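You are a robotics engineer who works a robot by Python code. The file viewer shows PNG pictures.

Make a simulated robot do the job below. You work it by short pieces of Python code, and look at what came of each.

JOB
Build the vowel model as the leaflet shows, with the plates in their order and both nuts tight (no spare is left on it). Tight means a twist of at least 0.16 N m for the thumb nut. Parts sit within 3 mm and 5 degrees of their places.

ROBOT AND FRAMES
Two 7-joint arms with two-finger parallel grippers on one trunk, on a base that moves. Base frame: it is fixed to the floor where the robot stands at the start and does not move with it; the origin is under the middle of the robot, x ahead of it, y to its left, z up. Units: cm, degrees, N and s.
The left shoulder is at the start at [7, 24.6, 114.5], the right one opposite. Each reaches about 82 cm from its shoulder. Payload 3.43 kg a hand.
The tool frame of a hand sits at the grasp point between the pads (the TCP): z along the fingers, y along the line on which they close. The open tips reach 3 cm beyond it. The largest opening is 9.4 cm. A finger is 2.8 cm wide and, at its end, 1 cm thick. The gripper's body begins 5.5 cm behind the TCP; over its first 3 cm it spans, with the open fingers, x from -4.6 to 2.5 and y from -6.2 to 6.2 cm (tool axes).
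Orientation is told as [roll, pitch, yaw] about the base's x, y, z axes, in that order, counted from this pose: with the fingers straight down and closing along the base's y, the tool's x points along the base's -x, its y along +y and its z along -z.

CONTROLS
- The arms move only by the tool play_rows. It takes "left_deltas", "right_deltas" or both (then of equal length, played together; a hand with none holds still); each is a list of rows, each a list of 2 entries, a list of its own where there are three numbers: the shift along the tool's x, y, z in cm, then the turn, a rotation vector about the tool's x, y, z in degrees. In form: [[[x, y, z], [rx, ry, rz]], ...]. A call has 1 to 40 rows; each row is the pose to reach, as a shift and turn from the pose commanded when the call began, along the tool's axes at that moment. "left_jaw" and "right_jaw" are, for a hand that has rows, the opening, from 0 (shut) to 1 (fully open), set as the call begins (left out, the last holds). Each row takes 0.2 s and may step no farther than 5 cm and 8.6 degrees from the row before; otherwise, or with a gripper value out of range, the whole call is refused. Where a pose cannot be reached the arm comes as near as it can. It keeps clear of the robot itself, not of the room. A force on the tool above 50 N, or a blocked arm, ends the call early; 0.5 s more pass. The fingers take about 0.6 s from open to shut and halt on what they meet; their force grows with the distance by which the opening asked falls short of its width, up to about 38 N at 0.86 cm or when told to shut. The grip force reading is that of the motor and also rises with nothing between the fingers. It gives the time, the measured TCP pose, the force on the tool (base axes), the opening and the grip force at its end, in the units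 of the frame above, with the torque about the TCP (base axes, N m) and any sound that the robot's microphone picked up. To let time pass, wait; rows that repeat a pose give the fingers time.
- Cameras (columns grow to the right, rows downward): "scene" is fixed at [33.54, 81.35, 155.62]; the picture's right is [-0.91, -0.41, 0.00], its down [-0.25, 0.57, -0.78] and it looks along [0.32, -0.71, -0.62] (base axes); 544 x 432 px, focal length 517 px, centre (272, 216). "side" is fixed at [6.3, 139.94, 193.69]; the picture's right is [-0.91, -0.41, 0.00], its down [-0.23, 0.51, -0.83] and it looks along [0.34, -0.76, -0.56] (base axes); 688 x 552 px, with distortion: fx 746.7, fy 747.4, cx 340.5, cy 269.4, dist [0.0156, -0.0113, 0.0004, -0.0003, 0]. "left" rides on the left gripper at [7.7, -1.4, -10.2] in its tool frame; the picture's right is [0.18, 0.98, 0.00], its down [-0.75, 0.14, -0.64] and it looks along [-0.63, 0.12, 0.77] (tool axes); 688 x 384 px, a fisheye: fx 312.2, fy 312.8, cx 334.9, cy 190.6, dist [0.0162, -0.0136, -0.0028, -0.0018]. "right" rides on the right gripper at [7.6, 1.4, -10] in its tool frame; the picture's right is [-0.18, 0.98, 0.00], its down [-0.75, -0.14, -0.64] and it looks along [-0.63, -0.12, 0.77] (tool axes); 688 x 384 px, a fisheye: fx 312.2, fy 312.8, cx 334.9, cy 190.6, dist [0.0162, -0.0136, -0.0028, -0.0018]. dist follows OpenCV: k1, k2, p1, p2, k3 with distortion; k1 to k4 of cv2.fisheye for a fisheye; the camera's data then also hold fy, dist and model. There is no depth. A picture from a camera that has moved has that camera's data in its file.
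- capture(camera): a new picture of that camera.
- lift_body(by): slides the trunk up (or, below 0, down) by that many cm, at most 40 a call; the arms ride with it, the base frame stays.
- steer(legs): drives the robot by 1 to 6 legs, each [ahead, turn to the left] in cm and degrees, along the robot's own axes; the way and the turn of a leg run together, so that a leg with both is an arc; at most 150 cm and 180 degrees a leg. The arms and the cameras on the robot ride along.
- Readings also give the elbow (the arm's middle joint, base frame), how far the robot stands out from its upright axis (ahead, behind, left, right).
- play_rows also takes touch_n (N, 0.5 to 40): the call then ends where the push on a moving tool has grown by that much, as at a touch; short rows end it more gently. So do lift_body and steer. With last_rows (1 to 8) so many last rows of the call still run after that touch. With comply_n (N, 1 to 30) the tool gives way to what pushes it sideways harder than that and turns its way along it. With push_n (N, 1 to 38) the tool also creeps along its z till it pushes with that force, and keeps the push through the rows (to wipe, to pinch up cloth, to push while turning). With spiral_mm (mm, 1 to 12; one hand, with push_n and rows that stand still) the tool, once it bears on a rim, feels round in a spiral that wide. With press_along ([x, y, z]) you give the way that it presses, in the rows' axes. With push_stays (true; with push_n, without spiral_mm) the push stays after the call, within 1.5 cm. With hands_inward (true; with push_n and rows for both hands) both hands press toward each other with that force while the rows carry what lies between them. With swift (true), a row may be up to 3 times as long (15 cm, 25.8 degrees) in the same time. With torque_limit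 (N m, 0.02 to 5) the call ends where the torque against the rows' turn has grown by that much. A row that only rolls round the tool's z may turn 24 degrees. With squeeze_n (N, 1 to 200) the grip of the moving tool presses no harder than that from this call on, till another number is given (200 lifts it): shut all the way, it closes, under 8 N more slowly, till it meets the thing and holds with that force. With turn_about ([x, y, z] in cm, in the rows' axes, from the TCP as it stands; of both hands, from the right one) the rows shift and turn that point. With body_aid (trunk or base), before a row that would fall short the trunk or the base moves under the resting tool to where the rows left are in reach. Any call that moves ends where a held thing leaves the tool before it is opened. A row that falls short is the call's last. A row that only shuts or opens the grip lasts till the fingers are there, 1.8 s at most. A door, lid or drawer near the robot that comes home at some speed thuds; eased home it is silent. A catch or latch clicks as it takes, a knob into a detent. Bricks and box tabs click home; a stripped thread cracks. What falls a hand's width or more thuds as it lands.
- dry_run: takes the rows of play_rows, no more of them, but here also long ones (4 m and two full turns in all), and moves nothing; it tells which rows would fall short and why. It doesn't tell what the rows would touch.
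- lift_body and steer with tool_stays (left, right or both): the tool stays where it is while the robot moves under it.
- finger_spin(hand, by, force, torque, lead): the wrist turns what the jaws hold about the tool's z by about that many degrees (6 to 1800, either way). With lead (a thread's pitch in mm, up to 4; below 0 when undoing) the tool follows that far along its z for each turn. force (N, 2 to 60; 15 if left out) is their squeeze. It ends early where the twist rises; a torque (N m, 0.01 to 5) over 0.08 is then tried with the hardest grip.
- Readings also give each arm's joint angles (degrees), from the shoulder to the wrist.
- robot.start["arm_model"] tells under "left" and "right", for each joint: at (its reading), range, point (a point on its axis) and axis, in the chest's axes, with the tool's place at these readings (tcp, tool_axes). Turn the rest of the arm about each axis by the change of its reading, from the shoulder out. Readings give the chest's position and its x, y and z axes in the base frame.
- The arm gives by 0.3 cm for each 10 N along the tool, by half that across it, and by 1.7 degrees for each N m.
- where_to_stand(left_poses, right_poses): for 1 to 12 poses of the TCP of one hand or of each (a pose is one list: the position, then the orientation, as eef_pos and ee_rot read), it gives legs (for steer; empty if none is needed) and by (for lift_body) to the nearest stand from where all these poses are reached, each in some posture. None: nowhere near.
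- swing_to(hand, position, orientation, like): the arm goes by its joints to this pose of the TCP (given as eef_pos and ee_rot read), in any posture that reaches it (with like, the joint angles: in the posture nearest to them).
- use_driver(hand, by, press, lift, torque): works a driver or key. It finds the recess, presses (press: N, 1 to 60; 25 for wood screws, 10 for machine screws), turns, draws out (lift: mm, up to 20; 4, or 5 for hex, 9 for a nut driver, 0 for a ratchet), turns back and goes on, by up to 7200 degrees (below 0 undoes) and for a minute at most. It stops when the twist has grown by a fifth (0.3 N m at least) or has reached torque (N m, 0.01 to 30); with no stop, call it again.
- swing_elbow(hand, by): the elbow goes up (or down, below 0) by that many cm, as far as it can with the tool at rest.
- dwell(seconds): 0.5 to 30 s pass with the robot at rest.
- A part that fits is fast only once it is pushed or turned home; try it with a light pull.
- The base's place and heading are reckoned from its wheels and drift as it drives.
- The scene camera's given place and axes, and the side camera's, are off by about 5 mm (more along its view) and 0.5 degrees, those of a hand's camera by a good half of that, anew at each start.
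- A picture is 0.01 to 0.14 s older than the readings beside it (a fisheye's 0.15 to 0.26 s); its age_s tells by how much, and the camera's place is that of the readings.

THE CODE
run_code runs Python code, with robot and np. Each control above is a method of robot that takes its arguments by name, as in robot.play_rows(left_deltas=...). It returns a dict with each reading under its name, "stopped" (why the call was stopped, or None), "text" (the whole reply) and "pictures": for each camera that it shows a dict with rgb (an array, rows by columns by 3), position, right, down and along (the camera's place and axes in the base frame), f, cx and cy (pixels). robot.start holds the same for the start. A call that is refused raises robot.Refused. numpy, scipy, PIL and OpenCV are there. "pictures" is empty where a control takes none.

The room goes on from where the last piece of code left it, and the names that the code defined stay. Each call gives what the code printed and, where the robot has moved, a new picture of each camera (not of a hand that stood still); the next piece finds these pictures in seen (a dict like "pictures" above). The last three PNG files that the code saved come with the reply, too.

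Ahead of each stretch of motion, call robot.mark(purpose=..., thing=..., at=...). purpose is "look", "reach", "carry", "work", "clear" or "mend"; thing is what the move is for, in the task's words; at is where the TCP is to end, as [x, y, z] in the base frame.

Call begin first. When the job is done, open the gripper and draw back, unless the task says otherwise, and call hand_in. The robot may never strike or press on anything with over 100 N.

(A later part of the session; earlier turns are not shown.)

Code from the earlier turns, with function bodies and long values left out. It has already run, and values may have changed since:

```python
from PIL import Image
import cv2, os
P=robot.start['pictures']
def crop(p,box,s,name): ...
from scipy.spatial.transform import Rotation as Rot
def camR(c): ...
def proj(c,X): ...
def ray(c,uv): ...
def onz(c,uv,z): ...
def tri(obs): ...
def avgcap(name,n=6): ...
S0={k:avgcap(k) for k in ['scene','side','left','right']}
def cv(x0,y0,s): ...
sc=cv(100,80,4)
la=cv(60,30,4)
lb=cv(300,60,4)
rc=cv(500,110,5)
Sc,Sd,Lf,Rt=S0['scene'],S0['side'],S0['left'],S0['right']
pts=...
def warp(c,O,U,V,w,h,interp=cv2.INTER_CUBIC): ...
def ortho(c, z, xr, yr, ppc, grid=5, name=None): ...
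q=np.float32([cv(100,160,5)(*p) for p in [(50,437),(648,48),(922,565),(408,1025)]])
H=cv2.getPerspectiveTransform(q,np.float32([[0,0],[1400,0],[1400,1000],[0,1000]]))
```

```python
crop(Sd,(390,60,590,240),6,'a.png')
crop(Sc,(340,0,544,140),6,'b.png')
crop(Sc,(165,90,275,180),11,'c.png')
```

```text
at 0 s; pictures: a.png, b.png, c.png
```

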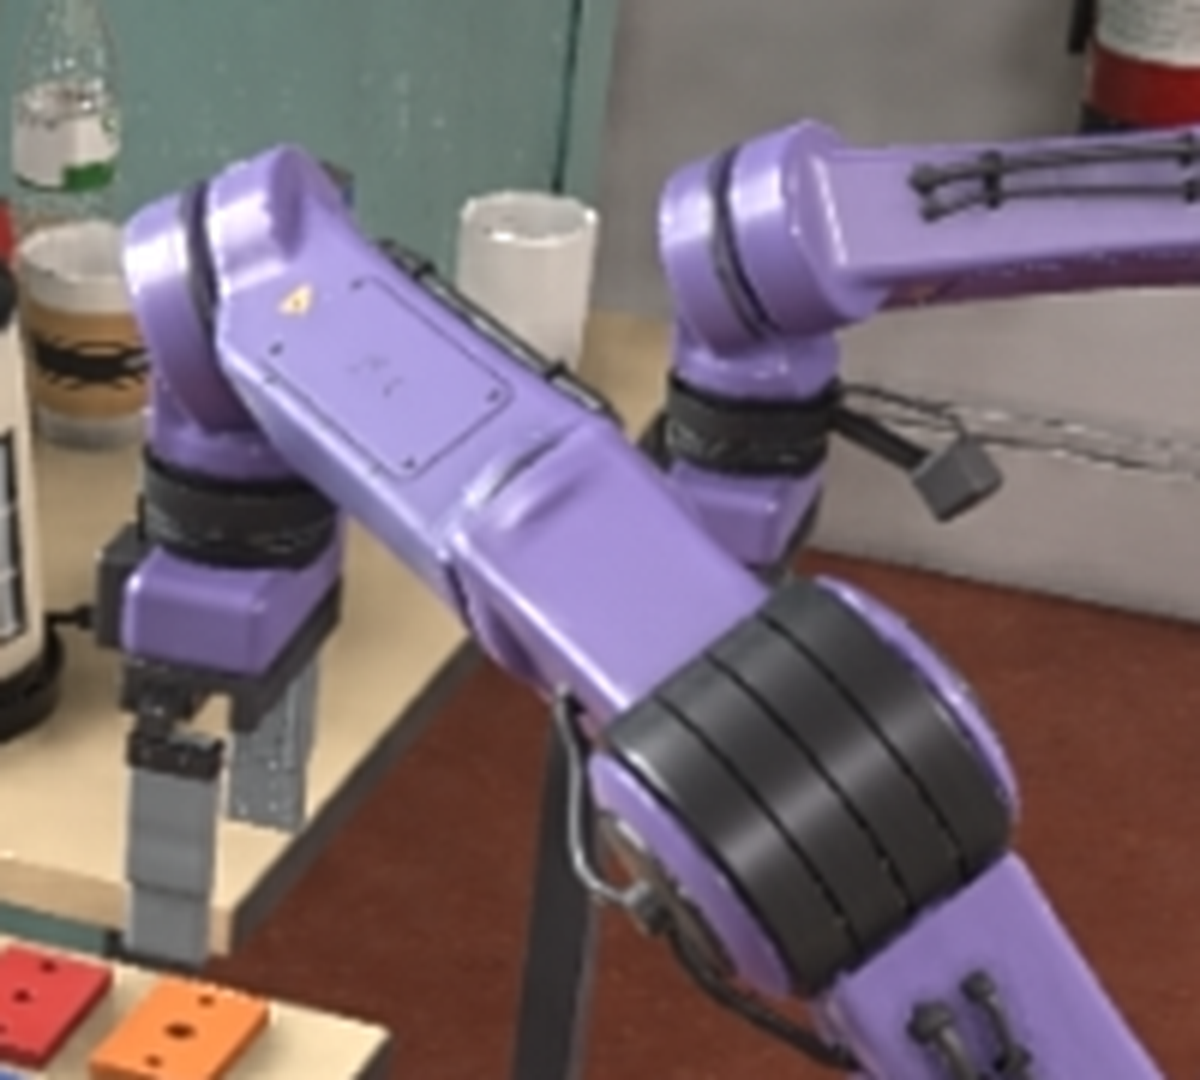

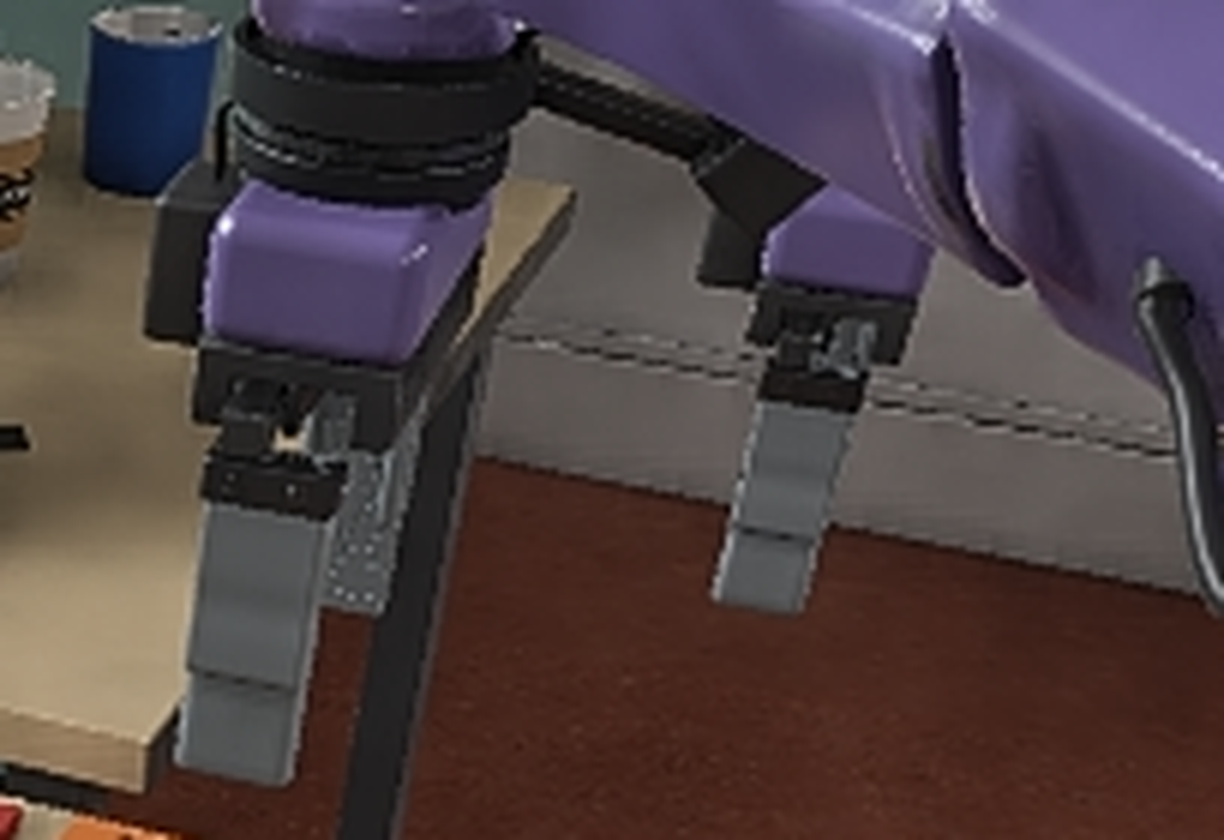

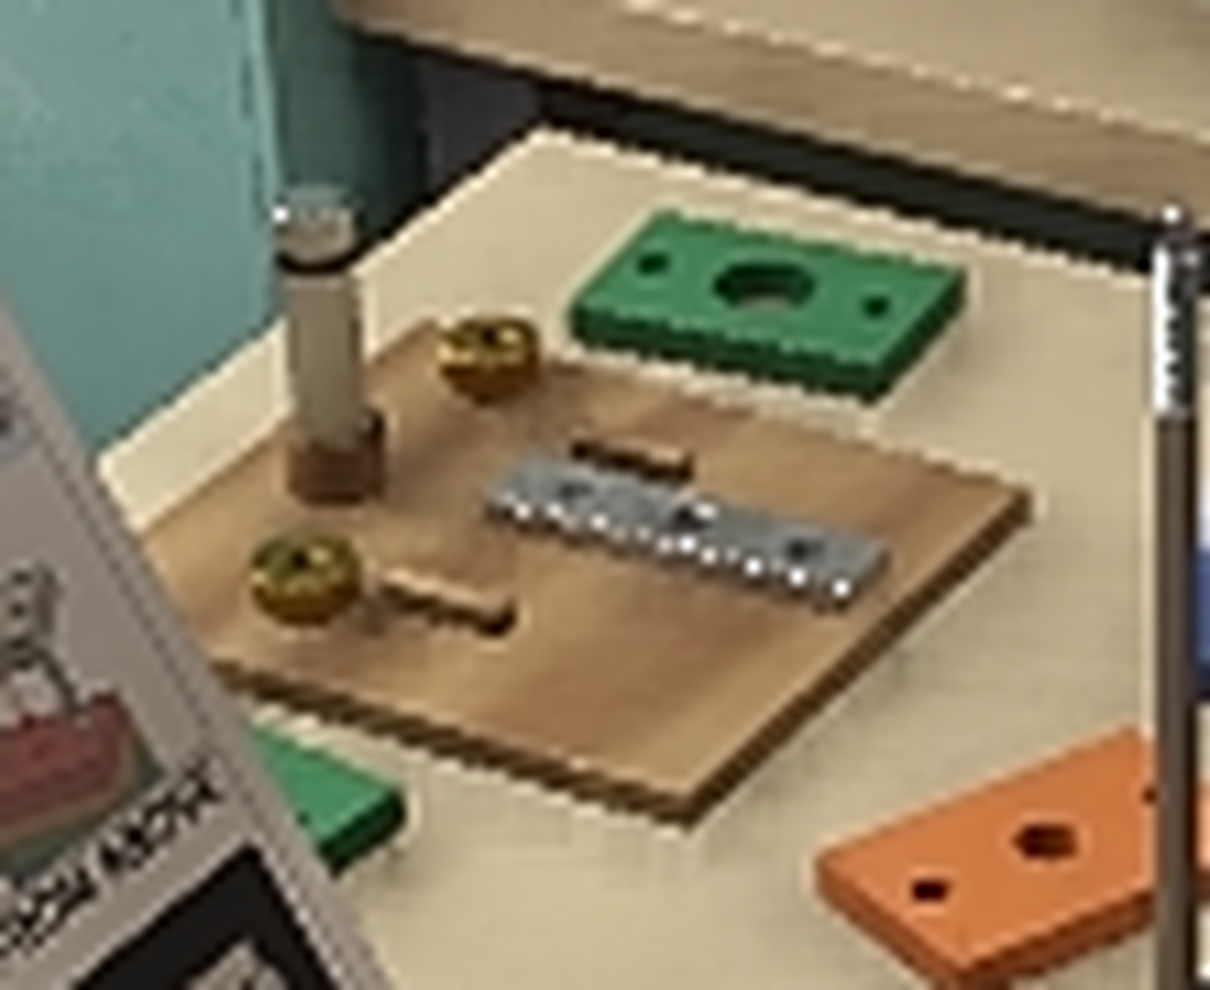

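```python
crop(Sd,(0,260,460,552),3,'a.png')
crop(Lf,(480,100,688,330),5,'b.png')
crop(Rt,(0,30,360,384),3.5,'c.png')
```

```text
at 0 s; pictures: a.png, b.png, c.png
```

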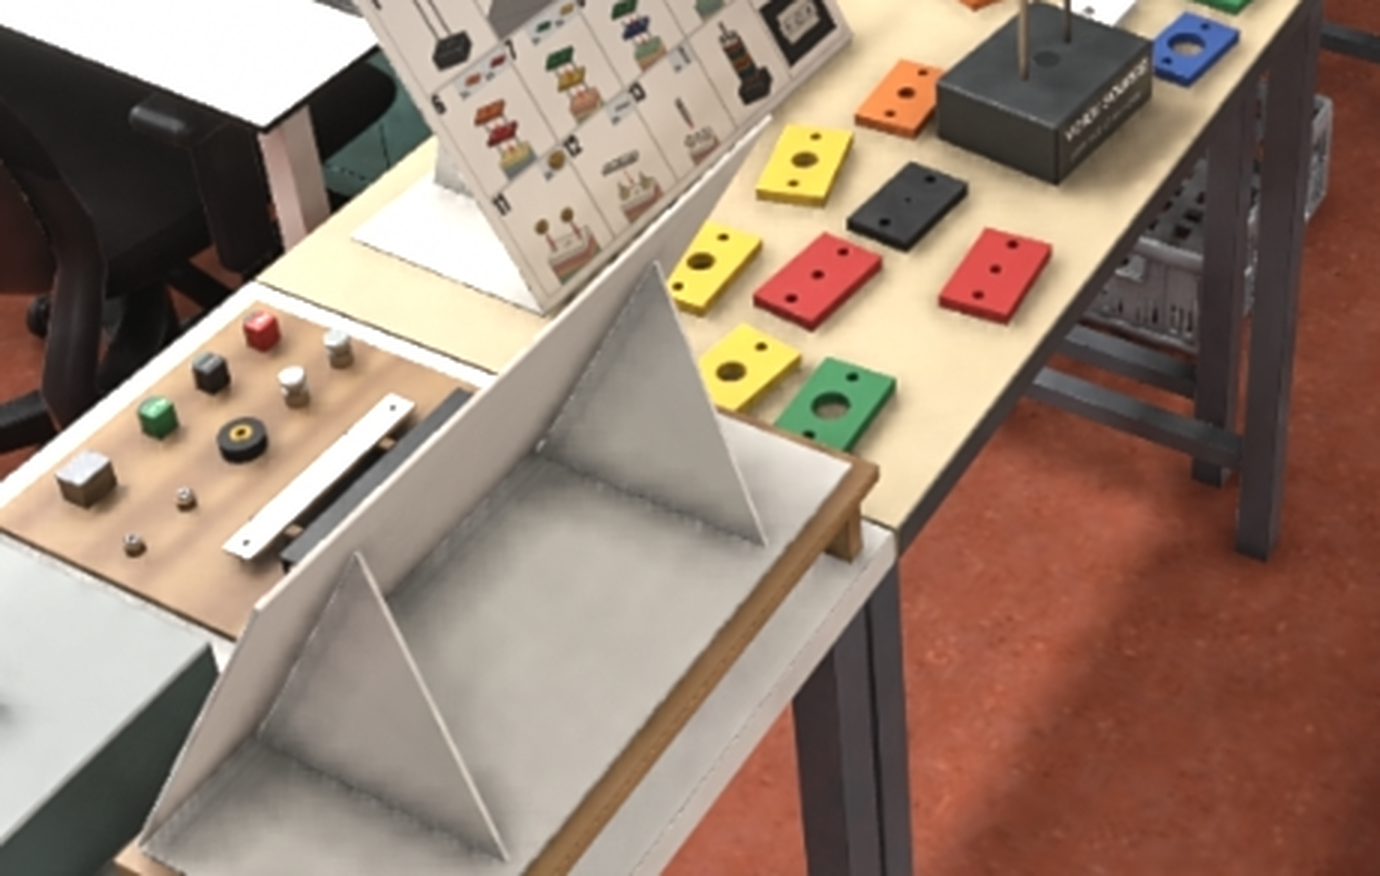

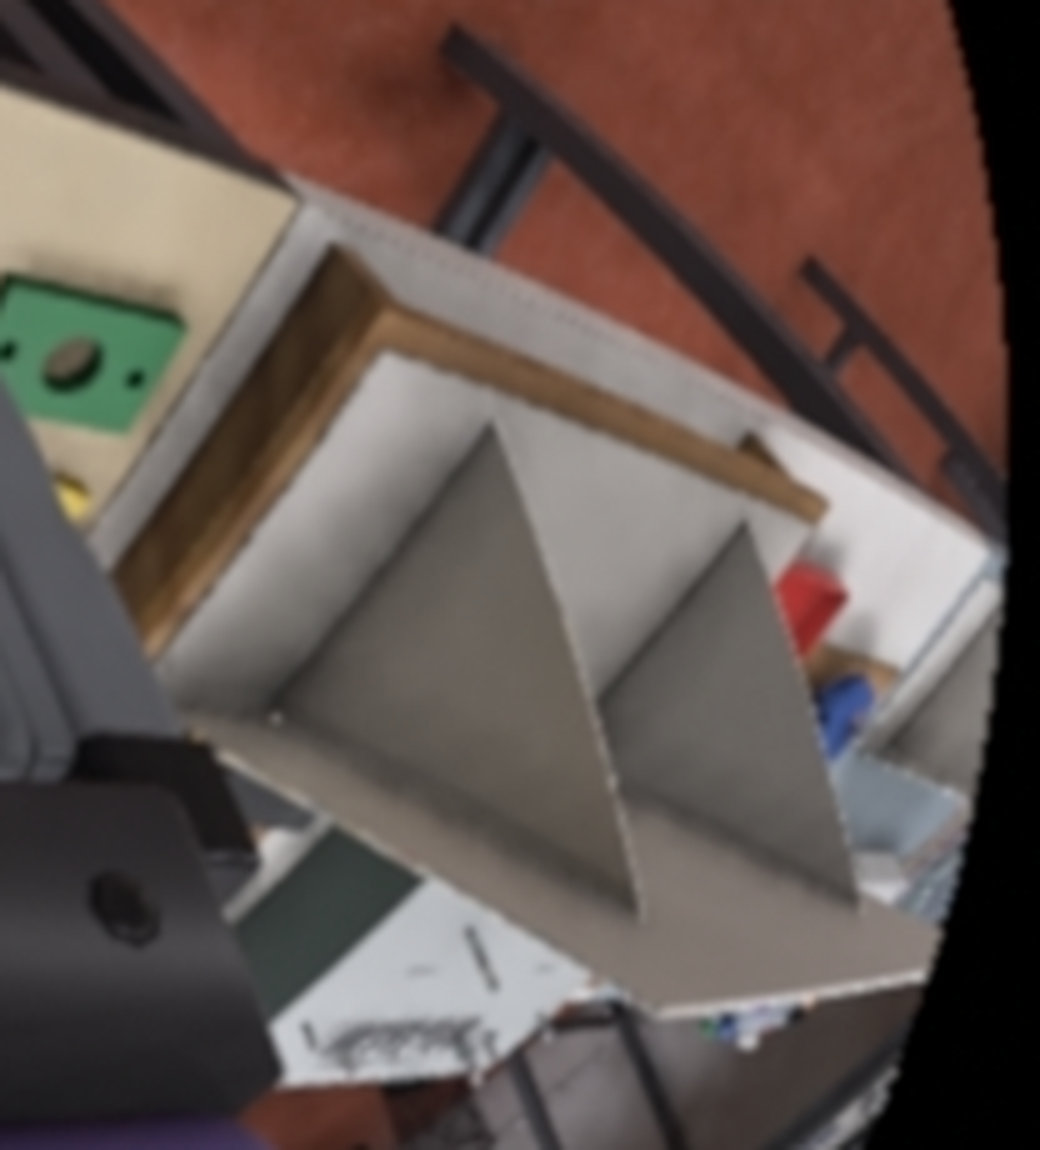

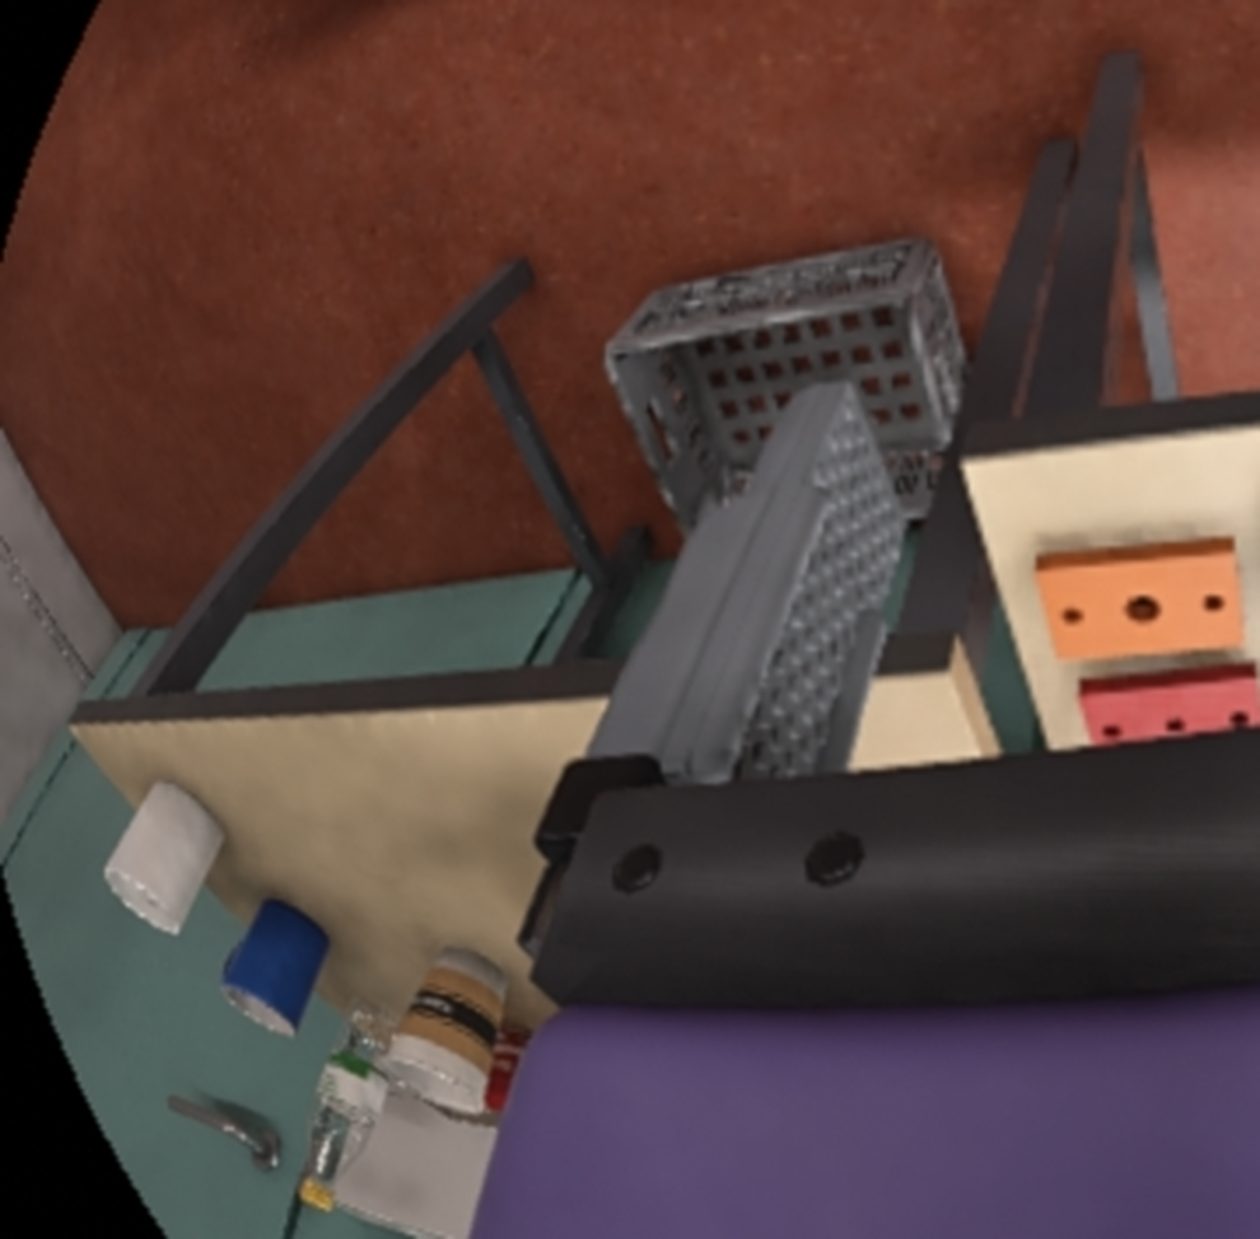

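```python
sa=cv(0,260,3); l5=cv(480,100,5); r35=cv(0,30,3.5); sA=cv(0,60,5); sB=cv(100,160,5); s6=cv(340,0,6); d6=cv(390,60,6)
pts={
'stand top':[(Sd,sa(770,117)),(Lf,l5(655,1015)),(Sc,np.array([137,257.]))],
'stand wood corner':[(Sd,sa(878,468)),(Lf,l5(385,315)),(Sc,np.array([205,408.]))],
'gusset apex':[(Sd,sa(657,262)),(Lf,l5(641,915))],
'gusset foot':[(Sd,sa(766,545)),(Lf,l5(493,422))],
'table L corner':[(Sd,sa(897,528)),(Lf,l5(298,200))],
'rtable corner':[(Sc,s6(148,742)),(Rt,r35(950,668)),(Lf,la(50,245))],
'leaf TL':[(Sd,sB(50,437)),(Rt,rc(652,1178))],
'leaf BL':[(Sd,sB(408,1025)),(Rt,rc(597,650)),(Sc,sA(355,1270))],
'leaf BR':[(Sd,sB(922,565)),(Lf,la(815,752)),(Sc,sA(1033,655))],
'leg foot':[(Sd,sa(1260,557)),(Rt,r35(1120,55))],
}
for k,o in pts.items():
    X,e=tri(o); print(k,X.round(1),e)
# left-hand features from the scene camera, on plane y=const
def ony(c,uv,y):
    D=ray(c,uv); t=(y-c['position'][1])/D[:,1]; return (c['position']+D*t[:,None])[0]
print('finger tip',ony(Sc,s6(176,768),11.7),ony(Sc,s6(293,785),11.7))
print('cam',proj(Sc,Lf['position'])*6-np.array([340*6-3,-3]))
for p in [(700,180),(760,240),(826,180),(740,128)]: print('housing',ony(Sc,s6(*p),4.45+1.3).round(1))
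print('R cam',(proj(Sd,Rt['position'])+0.5-[390,60])*6)
for p in [(912,478),(945,522),(1003,478),(968,432)]: print('R housing',ony(Sd,d6(*p),-27.3).round(1))
print('kettle',onz(Sc,[302,86],90),onz(Sd,[372,176],90))
crop(Sd,(440,380,688,552),4,'a.png')
crop(Lf,(0,80,150,330),4,'b.png')
```

```text
stand top [ 63.4  49.7 117.2] [array([-3. , -2.3]), array([ 0.8, -2.4]), array([3. , 0.8])]
stand wood corner [57.7 49.3 90.8] [array([-3. , -1.5]), array([ 0.4, -1.9]), array([2. , 0.6])]
gusset apex [ 66.4  57.8 111.4] [array([-1.6, -2.1]), array([ 0.7, -2.5])]
gusset foot [60.5 58.3 91.3] [array([-2. , -1.5]), array([ 0.5, -2.2])]
table L corner [56.8 48.2 84.6] [array([-1.7, -1. ]), array([ 0.4, -1.9])]
rtable corner [ 61.5 -42.9  87.4] [array([1. , 3.8]), array([ 3.4, -2.5]), array([-6.3,  5.5])]
leaf TL [104.8  38.5 110.8] [array([-0.5, -1.7]), array([ 0.2, -1.3])]
leaf BL [90.7 39.7 84.5] [array([-3.9, -2. ]), array([ 0.3, -1. ]), array([4.3, 0.9])]
leaf BR [86.9 -1.9 84.8] [array([-3. , -2.9]), array([ 0.4, -0.6]), array([3.1, 2.7])]
leg foot [ 56.8 -38.8  -3.2] [array([-2.2, -1. ]), array([-0.5, -2. ])]
finger tip [ 48.64620459  11.7        117.41535   ] [ 45.66994378  11.7        117.60554338]
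cam [[712.42930486 205.50884894]]
housing [ 39.7   5.8 131.6]
housing [ 38.1   5.8 130.4]
housing [ 37.    5.8 131.9]
housing [ 39.1   5.8 132.8]
R cam [[914.90591878 478.30971264]]
R housing [ 29.7 -27.3 121.6]
R housing [ 28.1 -27.3 120.1]
R housing [ 26.3 -27.3 122.3]
R housing [ 27.9 -27.3 123.9]
kettle [[ 84.72717611 -54.87566698  90.        ]] [[ 81.71216413 -52.12872338  90.        ]]
at 0 s; pictures: a.png, b.png
```

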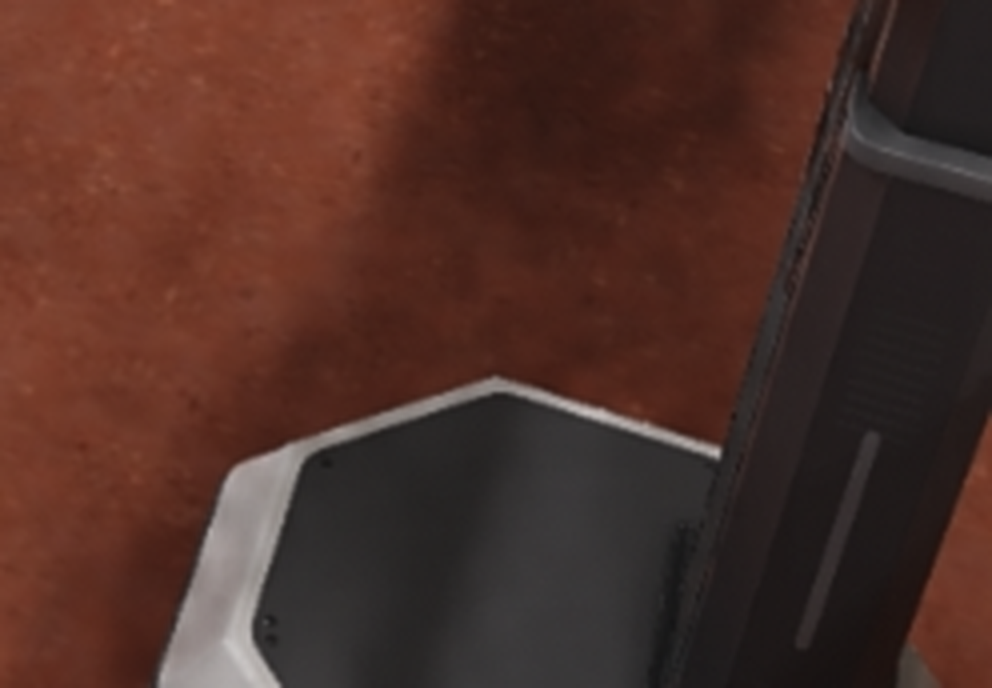

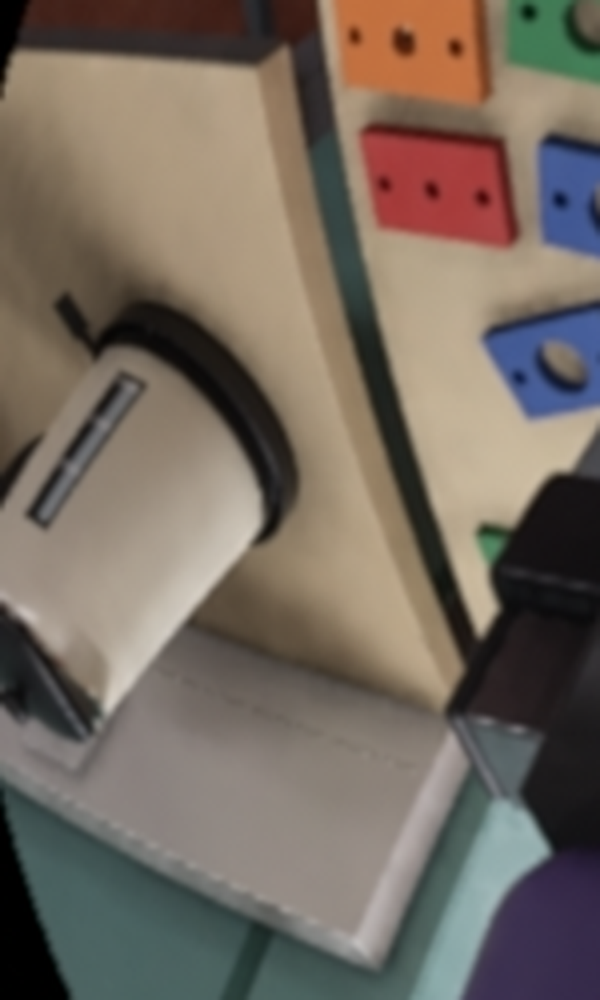

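```python
print(tri([(Sc,s6(148,742)),(Rt,r35(950,668)),(Lf,cv(0,80,4)(258,66))]))
print('kettle base',tri([(Sc,np.array([275,88.])),(Lf,cv(0,80,4)(265,540))]))
R0=np.diag([-1.,1,-1])
def rpy2R(r): return Rot.from_euler('xyz',r,degrees=True).as_matrix()@R0
def R2rpy(R): return Rot.from_matrix(R@R0).as_euler('xyz',degrees=True)
def graspR(psi,th):
    # psi: heading (deg) of the outward direction (plate centre -> wrist); camera on the upper/inner side
    o=np.array([np.cos(np.radians(psi)),np.sin(np.radians(psi)),0]); zz=np.array([0,0,1.]); t=np.radians(th)
    z=-(o*np.sin(t)+zz*np.cos(t)); x=-o*np.cos(t)+zz*np.sin(t); return np.c_[x,np.cross(z,x),z]
def pose(p,R): return [float(a) for a in p]+[float(a) for a in R2rpy(R)]
def gp(c,psi,th,u=4.2,z=87.6):
    o=np.array([np.cos(np.radians(psi)),np.sin(np.radians(psi))]); return pose([*(np.array(c)+o*u),z],graspR(psi,th))
Lp=[gp((72.2,17.8),82,50),gp((67,2.2),80,50,z=118),gp((67,2.2),80,50,z=94),gp((82.4,16.3),103,50),gp((62.2,22.6),90,50),gp((83.4,30.8),90,30),gp((79,4.5),90,30)]
Rp=[gp((80.7,-16.2),-117,50),gp((67,2.2),-100,50,z=118),gp((67,2.2),-100,50,z=94),gp((60,-12),-99,50),gp((60.3,-24),-99,50),gp((98.8,-37),180,50),gp((98,-9),180,50),gp((61.5,-34.5),-94,0,u=0)]
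r=robot.where_to_stand(left_poses=Lp,right_poses=Rp); print(r['text'])
r=robot.where_to_stand(right_poses=[pose([101,-28,89],R0),pose([100,-17,89],R0),pose([67,2,116],R0)]); print(r['text'])
r=robot.dry_run(left_deltas=[[[0,10,0],[0,0,0]],[[0,20,10],[0,0,40]]]); print(r)
```

```text
(array([ 61.70144784, -43.45130311,  87.77882873]), [array([1. , 1.5]), array([0.2, 0.5]), array([-1.,  2.])])
kettle base (array([ 94.12232359, -55.74631438,  88.08859553]), [array([-0.6, -2.6]), array([ 1.5, -2.5])])
legs: [[0.0, 14.0], [30.92, 0.0], [0.0, -14.0]]
by: 0.0
legs: [[45.0, 0.0]]
by: 0.0
{'stopped': None, 'text': 'every row is in reach', 'every row is in reach': '', 'pictures': {}}
at 0 s; pictures: scene, side
```

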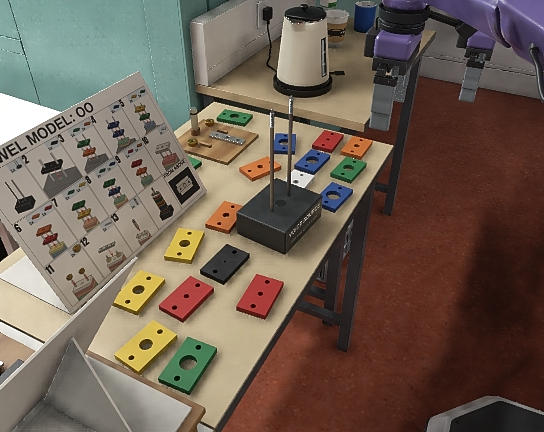

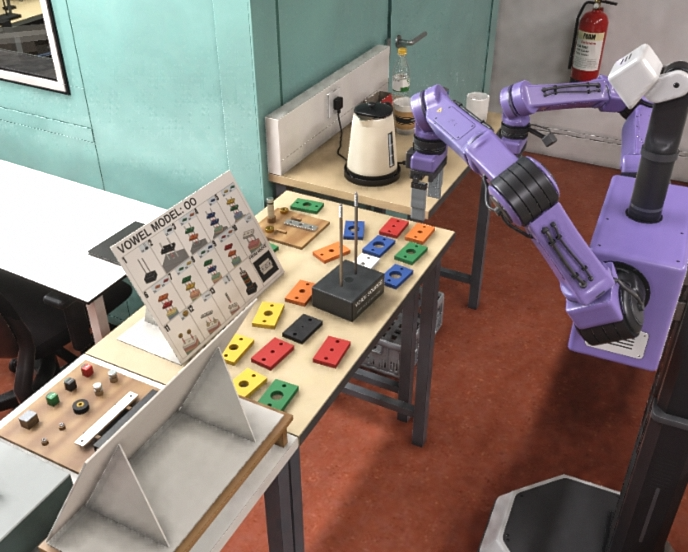

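```python
AM=robot.start['arm_model']
def rotm(a,t):
    a=np.array(a,float); a/=np.linalg.norm(a); K=np.array([[0,-a[2],a[1]],[a[2],0,-a[0]],[-a[1],a[0],0]])
    return np.eye(3)+np.sin(t)*K+(1-np.cos(t))*K@K
def fk(h,q,full=False):
    m=AM[h]; R=np.eye(3); p=np.zeros(3); pts=[]; axs=[]; Rs=[]
    for i in range(7):
        a=np.array(m['axis'][i]); c=np.array(m['point'][i]); pts.append(R@c+p); axs.append(R@a/np.linalg.norm(a))
        Ri=rotm(a,np.radians(q[i]-m['at'][i])); p=R@(c-Ri@c)+p; R=R@Ri; Rs.append(R)
    T=np.array(m['tool_axes']).T; u,s,vt=np.linalg.svd(T); T=u@vt
    out=(R@np.array(m['tcp'])+p,R@T)
    return out+(np.array(pts),np.array(axs)) if full else out
def chestT(x,y,hd,z): return np.array([x,y,z]),rotm([0,0,1],np.radians(hd))
def ik(h,p,R,q0,C,it=60,w=None):
    p=C[1].T@(np.array(p)-C[0]); R=C[1].T@R; q=np.array(q0,float); rg=np.array(AM[h]['range'])
    for k in range(it):
        pp,RR,pts,ax=fk(h,q,True)
        e=np.r_[(p-pp)/20,Rot.from_matrix(R@RR.T).as_rotvec()]
        if np.linalg.norm(e)<1e-4: break
        J=np.r_[np.cross(ax,pp-pts).T/20,ax.T]
        free=np.ones(7)
        for _ in range(3):
            Jf=J*free; dq=np.degrees(Jf.T@np.linalg.solve(Jf@Jf.T+1e-3*np.eye(6),e))
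            hit=((q<=rg[:,0]+1e-6)&(dq<0))|((q>=rg[:,1]-1e-6)&(dq>0))
            if not hit.any(): break
            free[hit]=0
        dq*=min(1,20/max(np.abs(dq).max(),1e-9)); q=np.clip(q+dq,rg[:,0],rg[:,1])
    return q,np.linalg.norm(e)
def solve2(a1,a2,v,w):
    # R(a1,t1)R(a2,t2)v=w
    d=a1@a2; al=(d*(a2@v)-a1@w)/(d*d-1); be=(d*(a1@w)-a2@v)/(d*d-1); n=np.cross(a1,a2)
    g2=(v@v-al*al-be*be-2*al*be*d)/(n@n)
    if g2<0: return []
    def ang(a,u,w):
        u=u-a*(a@u); w=w-a*(a@w); return np.arctan2(a@np.cross(u,w),u@w)
    out=[]
    for s in (1,-1):
        c=al*a1+be*a2+s*np.sqrt(g2)*n; out.append((ang(a1,c,w),ang(a2,v,c)))
    return out
def solve3(a1,a2,a3,R):
    out=[]
    for t1,t2 in solve2(a1,a2,a3,R@a3):
        R3=(rotm(a1,t1)@rotm(a2,t2)).T@R; out.append((t1,t2,Rot.from_matrix(R3).as_rotvec()@a3))
    return out
def aik(h,p,R,C,sw):
    # all solutions for swivel sw (0 = elbow up, + = outward)
    m=AM[h]; A=np.array(m['axis']); A=A/np.linalg.norm(A,axis=1,keepdims=True); Pn=np.array(m['point']); at=np.array(m['at']); rg=np.array(m['range'])
    p=C[1].T@(np.array(p)-C[0]); R=C[1].T@R; S=Pn[1]; E0=Pn[3]; W0=Pn[5]; W=p-19.0*R[:,2]; d=np.linalg.norm(W-S)
    ts=np.radians(np.linspace(2,144,143)-at[3]); 
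    key=('d',h)
    if key not in _c: _c[key]=np.array([np.linalg.norm(E0+rotm(A[3],t)@(W0-E0)-S) for t in ts])
    ds=_c[key]
    if d>ds.max() or d<ds.min(): return []
    t4=np.interp(-d,-ds,ts); R4=rotm(A[3],t4); W1=E0+R4@(W0-E0)
    def fr(a,b):
        a=a/np.linalg.norm(a); b=b-a*(a@b); b/=np.linalg.norm(b); return np.c_[a,b,np.cross(a,b)]
    a=(W-S)/d; up=np.array([0,0,1.])-a*a[2]; up/=np.linalg.norm(up); side=np.cross(up,a)*(1 if h=='left' else -1)
    Rs=fr(a,up*np.cos(np.radians(sw))+side*np.sin(np.radians(sw)))@fr(W1-S,E0-S).T
    T=np.array(m['tool_axes']).T; out=[]
    for s3 in solve3(A[0],A[1],A[2],Rs):
        for w3 in solve3(A[4],A[5],A[6],(Rs@R4).T@R@T.T):
            q=(at+np.degrees(np.r_[s3,t4,w3])+180)%360-180
            if (q>=rg[:,0]).all() and (q<=rg[:,1]).all(): out.append((q,C[0]+C[1]@(S+Rs@(E0-S))))
    return out
_c={}
C0=chestT(0.03,0,0,114.55)
for sw in (0,20,40): print(aik('left',[47.31,5.98,120.63],R0,C0,sw))
def scan(h,ps,C,name=''):
    p=ps[:3]; R=rpy2R(ps[3:]); res={}
    for sw in range(-30,181,10):
        for q,E in aik(h,p,R,C,sw): res.setdefault(int(np.sign(q[5])),[]).append((sw,q,E))
    s=name+' '
    for k,v in res.items():
        s+='\n   J6%+d sw %s'%(k,[a[0] for a in v][::max(1,len(v)-1)])+' n=%d '%len(v)
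        b=min(v,key=lambda a:abs(a[0]-50)); s+=' @%d q=%s E=%s'%(b[0],b[1].round().astype(int),b[2].round().astype(int))
    print(s)
C=chestT(35,0,0,118)
for n,ps in zip('K top bot Y1 R1 Y2 O1'.split(),Lp): scan('left',ps,C,'L '+n)
for n,ps in zip('O2 top bot B1 G2 G3 G4 O3'.split(),Rp): scan('right',ps,C,'R '+n)
```

```text
[(array([165.30235497,  -6.69856326,  23.98793272,  82.22742256,
        29.9302076 , -98.068446  ,  54.80290978]), array([ 16.88923212,  20.06914193, 141.54270297]))]
[(array([ 158.09733184,    5.27212643,   38.25162408,   82.22742256,
         13.59512287, -100.5622935 ,   68.08596678]), array([ 19.98711963,  25.47679701, 140.58947156]))]
[(array([ 147.84785318,   14.94022738,   54.41517685,   82.22742256,
          0.42577645, -107.87265423,   82.54322537]), array([ 23.68850526,  29.77965008, 137.84475111])), (array([ 147.84785318,   14.94022738,   54.41517685,   82.22742256,
        111.46551125,  107.86176803, -166.41005294]), array([ 23.68850526,  29.77965008, 137.84475111]))]
L K 
   J6-1 sw [-30, 90] n=13  @50 q=[125  60  14 114   1 -47  73] E=[ 56  49 124]
   J6+1 sw [-30, 90] n=9  @50 q=[ 125   60   14  114  156   47 -132] E=[ 56  49 124]
L top 
   J6-1 sw [60, 120] n=8  @60 q=[161  54  40 132   6 -56 130] E=[ 50  47 135]
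   J6+1 sw [60, 120] n=10  @60 q=[161  54  40 132 156  56 -80] E=[ 50  47 135]
L bot 
   J6-1 sw [-10, 120] n=15  @50 q=[128  41  26 132  11 -22  72] E=[ 61  43 130]
   J6+1 sw [-10, 120] n=12  @40 q=[ 133   32   20  132 -154   25 -143] E=[ 62  39 133]
L Y1 
   J6-1 sw [-30, 100] n=14  @50 q=[118  55  22 108  13 -31  72] E=[ 59  48 124]
   J6+1 sw [-30, 100] n=10  @40 q=[ 122   47   14  108 -163   33 -140] E=[ 61  45 126]
L R1 
   J6-1 sw [-30, 120] n=17  @50 q=[  1 109 131 130 -13 -43  70] E=[ 44  53 126]
   J6+1 sw [-30, 120] n=14  @50 q=[   1  109  131  130  145   43 -132] E=[ 44  53 126]
L Y2 
   J6-1 sw [-30, 100] n=15  @50 q=[122  59  21  91 -15 -58  95] E=[ 57  49 124]
   J6+1 sw [-10, 100] n=11  @50 q=[ 122   59   21   91  133   58 -116] E=[ 57  49 124]
L O1 
   J6-1 sw [-10, 140] n=17  @50 q=[116  33  36 112 -40 -26 132] E=[ 66  39 127]
   J6+1 sw [-10, 140] n=16  @50 q=[116  33  36 112 126  26 -61] E=[ 66  39 127]
R O2 
   J6-1 sw [-30, 140] n=15  @50 q=[126  58  13 121  42 -12  41] E=[ 57 -49 125]
   J6+1 sw [-30, 140] n=11  @50 q=[ 126   58   13  121 -145   12 -146] E=[ 57 -49 125]
R top 
   J6-1 sw [40, 120] n=9  @50 q=[168  49  44 142 -12 -31 156] E=[ 48 -45 138]
   J6+1 sw [50, 120] n=12  @50 q=[168  49  44 142 152  31 -40] E=[ 48 -45 138]
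R bot 
   J6-1 sw [-10, 110] n=12  @50 q=[126  33  30 142 154 -16 -55] E=[ 64 -39 131]
   J6+1 sw [-10, 140] n=17  @50 q=[126  33  30 142 -34  16 117] E=[ 64 -39 131]
R B1 
R G2 
   J6-1 sw [-30, 150] n=24  @50 q=[ 29 113 100 135 -17 -39  70] E=[ 38 -52 126]
   J6+1 sw [-30, 150] n=20  @50 q=[  29  113  100  135  143   39 -130] E=[ 38 -52 126]
R G3 
   J6-1 sw [-30, 100] n=10  @50 q=[ 116   56   24  102 -164  -29  -59] E=[ 59 -48 123]
   J6+1 sw [-30, 100] n=13  @50 q=[116  56  24 102   1  29 106] E=[ 59 -48 123]
R G4 
   J6-1 sw [0, 150] n=16  @50 q=[ 105   17   42  101 -132  -62  -42] E=[ 70 -31 123]
   J6+1 sw [0, 160] n=17  @50 q=[105  17  42 101  15  62 105] E=[ 70 -31 123]
R O3
at 0 s; pictures: none, as the robot has not moved
```

```python
for z in (18,22,26,30): print(z,onz(Sd,[[563.7,474.5],[498.7,496.2],[503,495],[503,537]],z).round(1).tolist(),onz(Sc,[[483,396],[430,414]],z).round(1).tolist())
print('trunk front',ony(Sd,[569,347],17),ony(Sd,[653,368],17))
# environment as point cloud for clearance checks
def quad(a,b,c,n=1.5):
    a,b,c=map(lambda v:np.array(v,float),(a,b,c)); i=np.linspace(0,1,int(np.linalg.norm(b-a)/n)+2); j=np.linspace(0,1,int(np.linalg.norm(c-a)/n)+2)
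    return (a+i[:,None,None]*(b-a)+j[None,:,None]*(c-a)).reshape(-1,3)
ENV={}
ENV['stand']=np.r_[quad([63.4,49.3,117.4],[79,48.6,91],[65.4,90,117.4]),quad([57.5,49,91],[80,48,91],[59.5,90,91]),quad([57.5,49,84.5],[80,48,84.5],[57.5,49,91]),quad([60.5,58,91],[66.4,57.8,111.4],[64,58,91])]
ENV['leaflet']=quad([87.3,-2,84.6],[90.5,39.7,84.6],[101.8,-3.2,111])
ENV['rtable']=np.r_[quad([61.5,-43.2,88],[110,-45.5,88],[60,-90,88]),quad([110,-45.5,88],[110,-45.5,108],[108,-90,88])]
ENV['kettle']=np.array([[86.5+r*np.cos(a),-58.5+r*np.sin(a),z] for z in np.arange(88,112,2) for r in [8.8-(z-88)*0.1] for a in np.arange(0,6.28,0.2)])
ENV['rods']=np.array([[x,y,z] for x,y in [(67.6,5.3),(66.5,-0.9)] for z in np.arange(91,113.5,0.5)])
def segd(P,a,b):
    d=b-a; t=np.clip((P-a)@d/(d@d),0,1); return np.linalg.norm(P-a-t[:,None]*d,axis=1).min()
def armclear(S,E,W,R):
    out={}
    for k,Pp in ENV.items():
        out[k]=round(min(segd(Pp,S,E)-6,segd(Pp,E,W)-5,np.linalg.norm(Pp-W,axis=1).min()-5.5,segd(Pp,W,W+8*R[:,2])-3.8),1)
    return out
def scan2(h,ps,C,name):
    p=np.array(ps[:3]); R=rpy2R(ps[3:]); S=C[0]+C[1]@np.array(AM[h]['point'][1]); W=p-19*R[:,2]; s='%-7s d=%.0f '%(name,np.linalg.norm(W-S))
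    for sw in (20,40,60,80):
        so=aik(h,p,R,C,sw)
        if not so: s+='| sw%d -- '%sw; continue
        q,E=min(so,key=lambda a:abs(a[0][4])); cl=armclear(S,E,W,R); k=min(cl,key=cl.get)
        s+='| sw%d %s %.0f J567 %s '%(sw,k[:3],cl[k],q[4:].round().astype(int))
    print(s)
for C in (chestT(24,0,0,114.5),chestT(24,-5,0,120)):
    print(C[0])
    for n,ps in zip('K top bot Y1 R1 Y2 O1'.split(),Lp): scan2('left',ps,C,'L '+n)
    for n,ps in zip('O2 top bot B1 G2 G3 G4 O3'.split(),Rp): scan2('right',ps,C,'R '+n)
```

```text
18 [[7.4, -26.1, 18.0], [23.2, -10.2, 18.0], [22.1, -11.2, 18.0], [18.7, 2.9, 18.0]] [[11.9, -23.9, 18.0], [25.2, -11.6, 18.0]]
22 [[7.4, -22.3, 22.0], [22.8, -6.8, 22.0], [21.8, -7.7, 22.0], [18.4, 6.0, 22.0]] [[12.5, -20.9, 22.0], [25.4, -8.9, 22.0]]
26 [[7.4, -18.5, 26.0], [22.4, -3.4, 26.0], [21.4, -4.3, 26.0], [18.1, 9.2, 26.0]] [[13.1, -17.8, 26.0], [25.6, -6.2, 26.0]]
30 [[7.3, -14.8, 30.0], [22.0, 0.0, 30.0], [21.0, -0.8, 30.0], [17.8, 12.3, 30.0]] [[13.8, -14.7, 30.0], [25.9, -3.5, 30.0]]
trunk front [11.77038717 17.         98.52646287] [-3.90568397 17.         98.70762817]
[ 24.    0.  114.5]
L K     d=48 | sw20 sta 7 J567 [ 48 -67  60] | sw40 sta 4 J567 [ 23 -62  74] | sw60 sta 4 J567 [ -1 -64  91] | sw80 sta 5 J567 [-21 -72 108] 
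L top   d=42 | sw20 rod 12 J567 [ 57 -78 100] | sw40 rod 12 J567 [ 34 -71 113] | sw60 rod 12 J567 [ 11 -69 130] | sw80 sta 11 J567 [ -8 -75 148] 
L bot   d=40 | sw20 rod 6 J567 [ 59 -52  59] | sw40 rod 6 J567 [ 28 -42  76] | sw60 rod 6 J567 [ -6 -42 102] | sw80 rod 6 J567 [-32 -52 125] 
L Y1    d=50 | sw20 sta 8 J567 [ 59 -55  66] | sw40 sta 5 J567 [ 30 -48  79] | sw60 sta 4 J567 [ -1 -47  98] | sw80 sta 5 J567 [-26 -54 116] 
L R1    d=38 | sw20 sta 6 J567 [ 46 -56  45] | sw40 sta 6 J567 [ 17 -50  65] | sw60 sta 6 J567 [-10 -53  88] | sw80 -- 
L Y2    d=57 | sw20 sta 3 J567 [ 30 -75  84] | sw40 sta 1 J567 [  7 -75  94] | sw60 sta -0 J567 [-12 -80 105] | sw80 sta -1 J567 [-29 -88 115] 
L O1    d=50 | sw20 lea 11 J567 [ 29 -43  90] | sw40 lea 11 J567 [ -4 -43 111] | sw60 sta 8 J567 [-31 -50 131] | sw80 sta 7 J567 [-49 -63 144] 
R O2    d=45 | sw20 rta 10 J567 [ 75 -40  49] | sw40 rta 10 J567 [ 41 -27  65] | sw60 rta 10 J567 [-10 -24 103] | sw80 rta 10 J567 [-47 -34 133] 
R top   d=37 | sw20 -- | sw40 rod 12 J567 [ 18 -42 129] | sw60 rod 12 J567 [-14 -45 156] | sw80 rod 12 J567 [114  57 -32] 
R bot   d=35 | sw20 rod 6 J567 [ 92 -33  36] | sw40 rod 6 J567 [ 61 -14  47] | sw60 rod 6 J567 [-43 -12 140] | sw80 rod 6 J567 [-74 -29 168] 
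R B1    d=31 | sw20 rta 12 J567 [ 79 -39  19] | sw40 rta 12 J567 [ 44 -22  37] | sw60 rta 12 J567 [-20 -20  92] | sw80 rta 12 J567 [-55 -34 127] 
R G2    d=35 | sw20 rta 6 J567 [ 50 -50  39] | sw40 rta 6 J567 [ 18 -42  61] | sw60 rta 6 J567 [-14 -46  88] | sw80 rta 6 J567 [-35 -58 110] 
R G3    d=53 | sw20 rta 6 J567 [-16  10 163] | sw40 rta 6 J567 [33 13 95] | sw60 rta 6 J567 [45 23 62] | sw80 rta 6 J567 [42 33 41] 
R G4    d=53 | sw20 lea 6 J567 [ 47  30 113] | sw40 lea 6 J567 [40 41 96] | sw60 lea 6 J567 [30 51 81] | sw80 lea 6 J567 [19 60 66] 
R O3    d=33 | sw20 rta 10 J567 [-40 -31 124] | sw40 rta 10 J567 [-59 -48 144] | sw60 rta 10 J567 [-67 -67 154] | sw80 rta 10 J567 [ 58  88 -71] 
[ 24  -5 120]
L K     d=51 | sw20 sta 7 J567 [ 45 -71  58] | sw40 sta 6 J567 [ 21 -67  71] | sw60 sta 6 J567 [ -2 -70  85] | sw80 sta 6 J567 [-20 -77 100] 
L top   d=41 | sw20 rod 12 J567 [ 56 -77  89] | sw40 rod 12 J567 [ 33 -69 102] | sw60 rod 12 J567 [ 10 -69 120] | sw80 rod 12 J567 [ -9 -75 139] 
L bot   d=42 | sw20 rod 6 J567 [ 57 -53  51] | sw40 rod 6 J567 [ 26 -44  69] | sw60 rod 6 J567 [ -7 -45  93] | sw80 rod 6 J567 [-31 -54 115] 
L Y1    d=53 | sw20 sta 9 J567 [ 57 -60  64] | sw40 sta 8 J567 [ 29 -54  76] | sw60 sta 7 J567 [  2 -53  91] | sw80 sta 7 J567 [-22 -59 106] 
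L R1    d=43 | sw20 sta 6 J567 [ 41 -59  44] | sw40 sta 6 J567 [ 13 -55  62] | sw60 sta 6 J567 [-11 -60  82] | sw80 -- 
L Y2    d=60 | sw20 sta 4 J567 [ 31 -81  81] | sw40 sta 3 J567 [  9 -82  89] | sw60 sta 2 J567 [-10 -85  97] | sw80 sta 2 J567 [-28 -92 104] 
L O1    d=51 | sw20 lea 11 J567 [ 30 -42  81] | sw40 lea 11 J567 [ -3 -41 102] | sw60 lea 11 J567 [-31 -49 121] | sw80 sta 10 J567 [-50 -61 135] 
R O2    d=46 | sw20 rta 10 J567 [ 89 -36  37] | sw40 rta 10 J567 [ 58 -21  46] | sw60 rta 10 J567 [ -5 -15  93] | sw80 rta 10 J567 [-55 -25 135] 
R top   d=37 | sw20 rod 12 J567 [ 54 -36  98] | sw40 rod 12 J567 [ 11 -28 128] | sw60 rod 12 J567 [-31 -34 164] | sw80 rod 12 J567 [102  49 -21] 
R bot   d=38 | sw20 rod 6 J567 [110 -32  21] | sw40 rod 6 J567 [100 -14   9] | sw60 rod 6 J567 [81  4  7] | sw80 rod 6 J567 [75 23 -9] 
R B1    d=33 | sw20 rta 12 J567 [-98  40 161] | sw40 rta 12 J567 [ 83 -20   0] | sw60 rta 12 J567 [-5 -6 70] | sw80 rta 12 J567 [-74 -21 137] 
R G2    d=36 | sw20 rta 6 J567 [ 63 -42  23] | sw40 rta 6 J567 [ 26 -30  46] | sw60 rta 6 J567 [-18 -32  83] | sw80 rta 6 J567 [-46 -45 109] 
R G3    d=54 | sw20 rta 6 J567 [ -5  17 152] | sw40 rta 6 J567 [ 18  20 110] | sw60 rta 6 J567 [27 26 79] | sw80 rta 6 J567 [28 33 56] 
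R G4    d=56 | sw20 lea 6 J567 [ 51  32 111] | sw40 lea 6 J567 [40 42 98] | sw60 lea 6 J567 [28 50 85] | sw80 lea 6 J567 [16 57 72] 
R O3    d=34 | sw20 rta 10 J567 [-59 -23 146] | sw40 rta 10 J567 [-73 -42 160] | sw60 rta 10 J567 [ 68  62 -47] | sw80 rta 10 J567 [ 51  82 -57]
at 0 s; pictures: none, as the robot has not moved
```

```python
robot.mark(purpose='reach',thing='black plate',at=[71.3,6,125.6])
r=robot.lift_body(by=5); print(r['stopped'])
r=robot.steer(legs=[[24,0]]); print(r['text']); LAST=r
```

```text
None
time_s: 3.8
left_eef_pos: [71.63, 5.75, 125.52]
left_ee_rot: [0.0, -0.1, -0.1]
left_force: [-0.3, -0.4, -0.7]
left_torque: [0.03, -0.02, 0.02]
left_gripper_width: 9.37
left_finger_force: 0.0
left_joint angles: [147.6, 15.1, 54.8, 82.4, 0.0, -107.8, 82.8]
left_elbow: [48.5, 29.93, 142.74]
right_eef_pos: [61.47, -28.94, 116.68]
right_ee_rot: [0.1, -0.1, -0.1]
right_force: [-0.3, -0.5, -0.1]
right_torque: [-0.01, 0.0, 0.01]
right_gripper_width: 9.4
right_finger_force: 0.0
right_joint angles: [169.6, 66.3, 33.7, 124.7, -20.5, -114.5, 82.7]
right_elbow: [36.25, -50.58, 132.03]
trunk travel left (down, up): [-77.6, 6.4]
robot x, y, heading: [24.38, -0.27, -0.1]
stands out: [52.6, 27.2, 37.6, 58.3]
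chest position: [24.33, 0.08, 119.54]
chest axes: [[1.0, -0.0031, 0.0008], [0.0031, 1.0, 0.0001], [-0.0008, -0.0001, 1.0]]
at 4 s; pictures: scene, right, left, side
```

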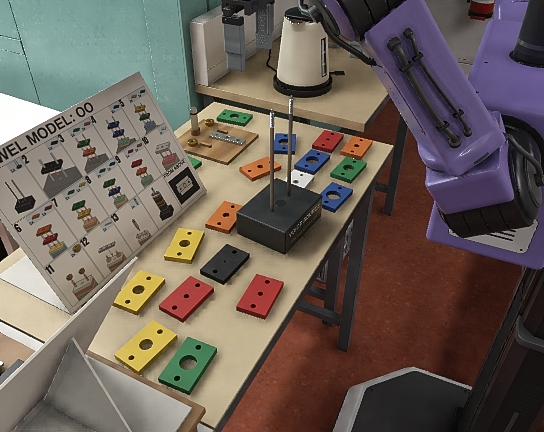

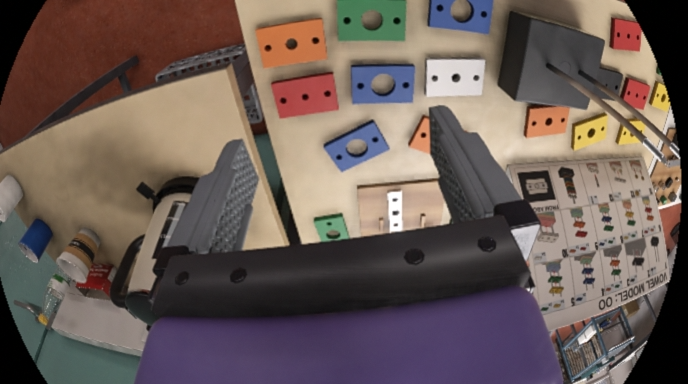

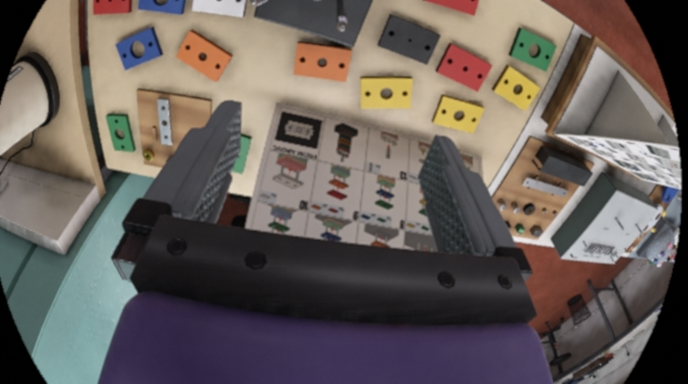

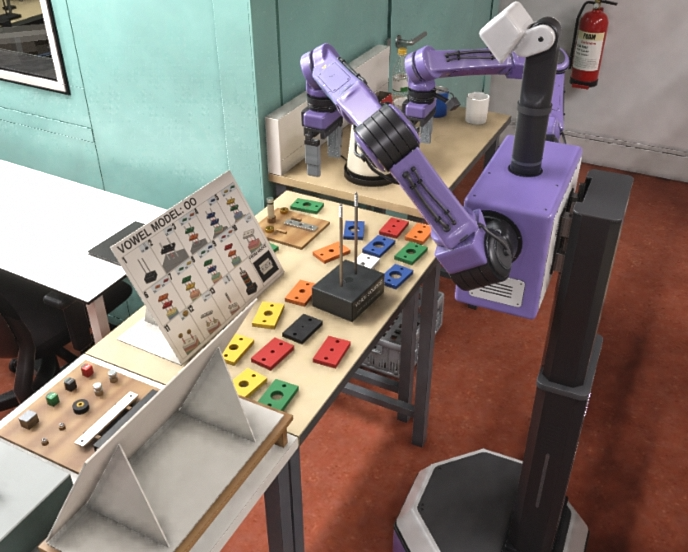

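```python
S1={k:avgcap(k) for k in ['left','right']}
a=ortho(S1['left'],85.6,(55,112),(-48,50),14); b=ortho(S1['right'],85.6,(50,107),(-48,50),14)
Image.fromarray(a).save('a.png'); Image.fromarray(b).save('b.png')
BL=np.array([90.7,39.7,84.5]); BR=np.array([87.3,-2,84.6]); TL=np.array([104.8,38.5,110.8])
U=(BR-BL)/1400; V=(BL-TL)/1000
Image.fromarray(warp(S1['left'],TL+V*330-U*30,U,V,1460,720)).save('c.png')
```

```text
at 4 s; pictures: a.png, b.png, c.png
```

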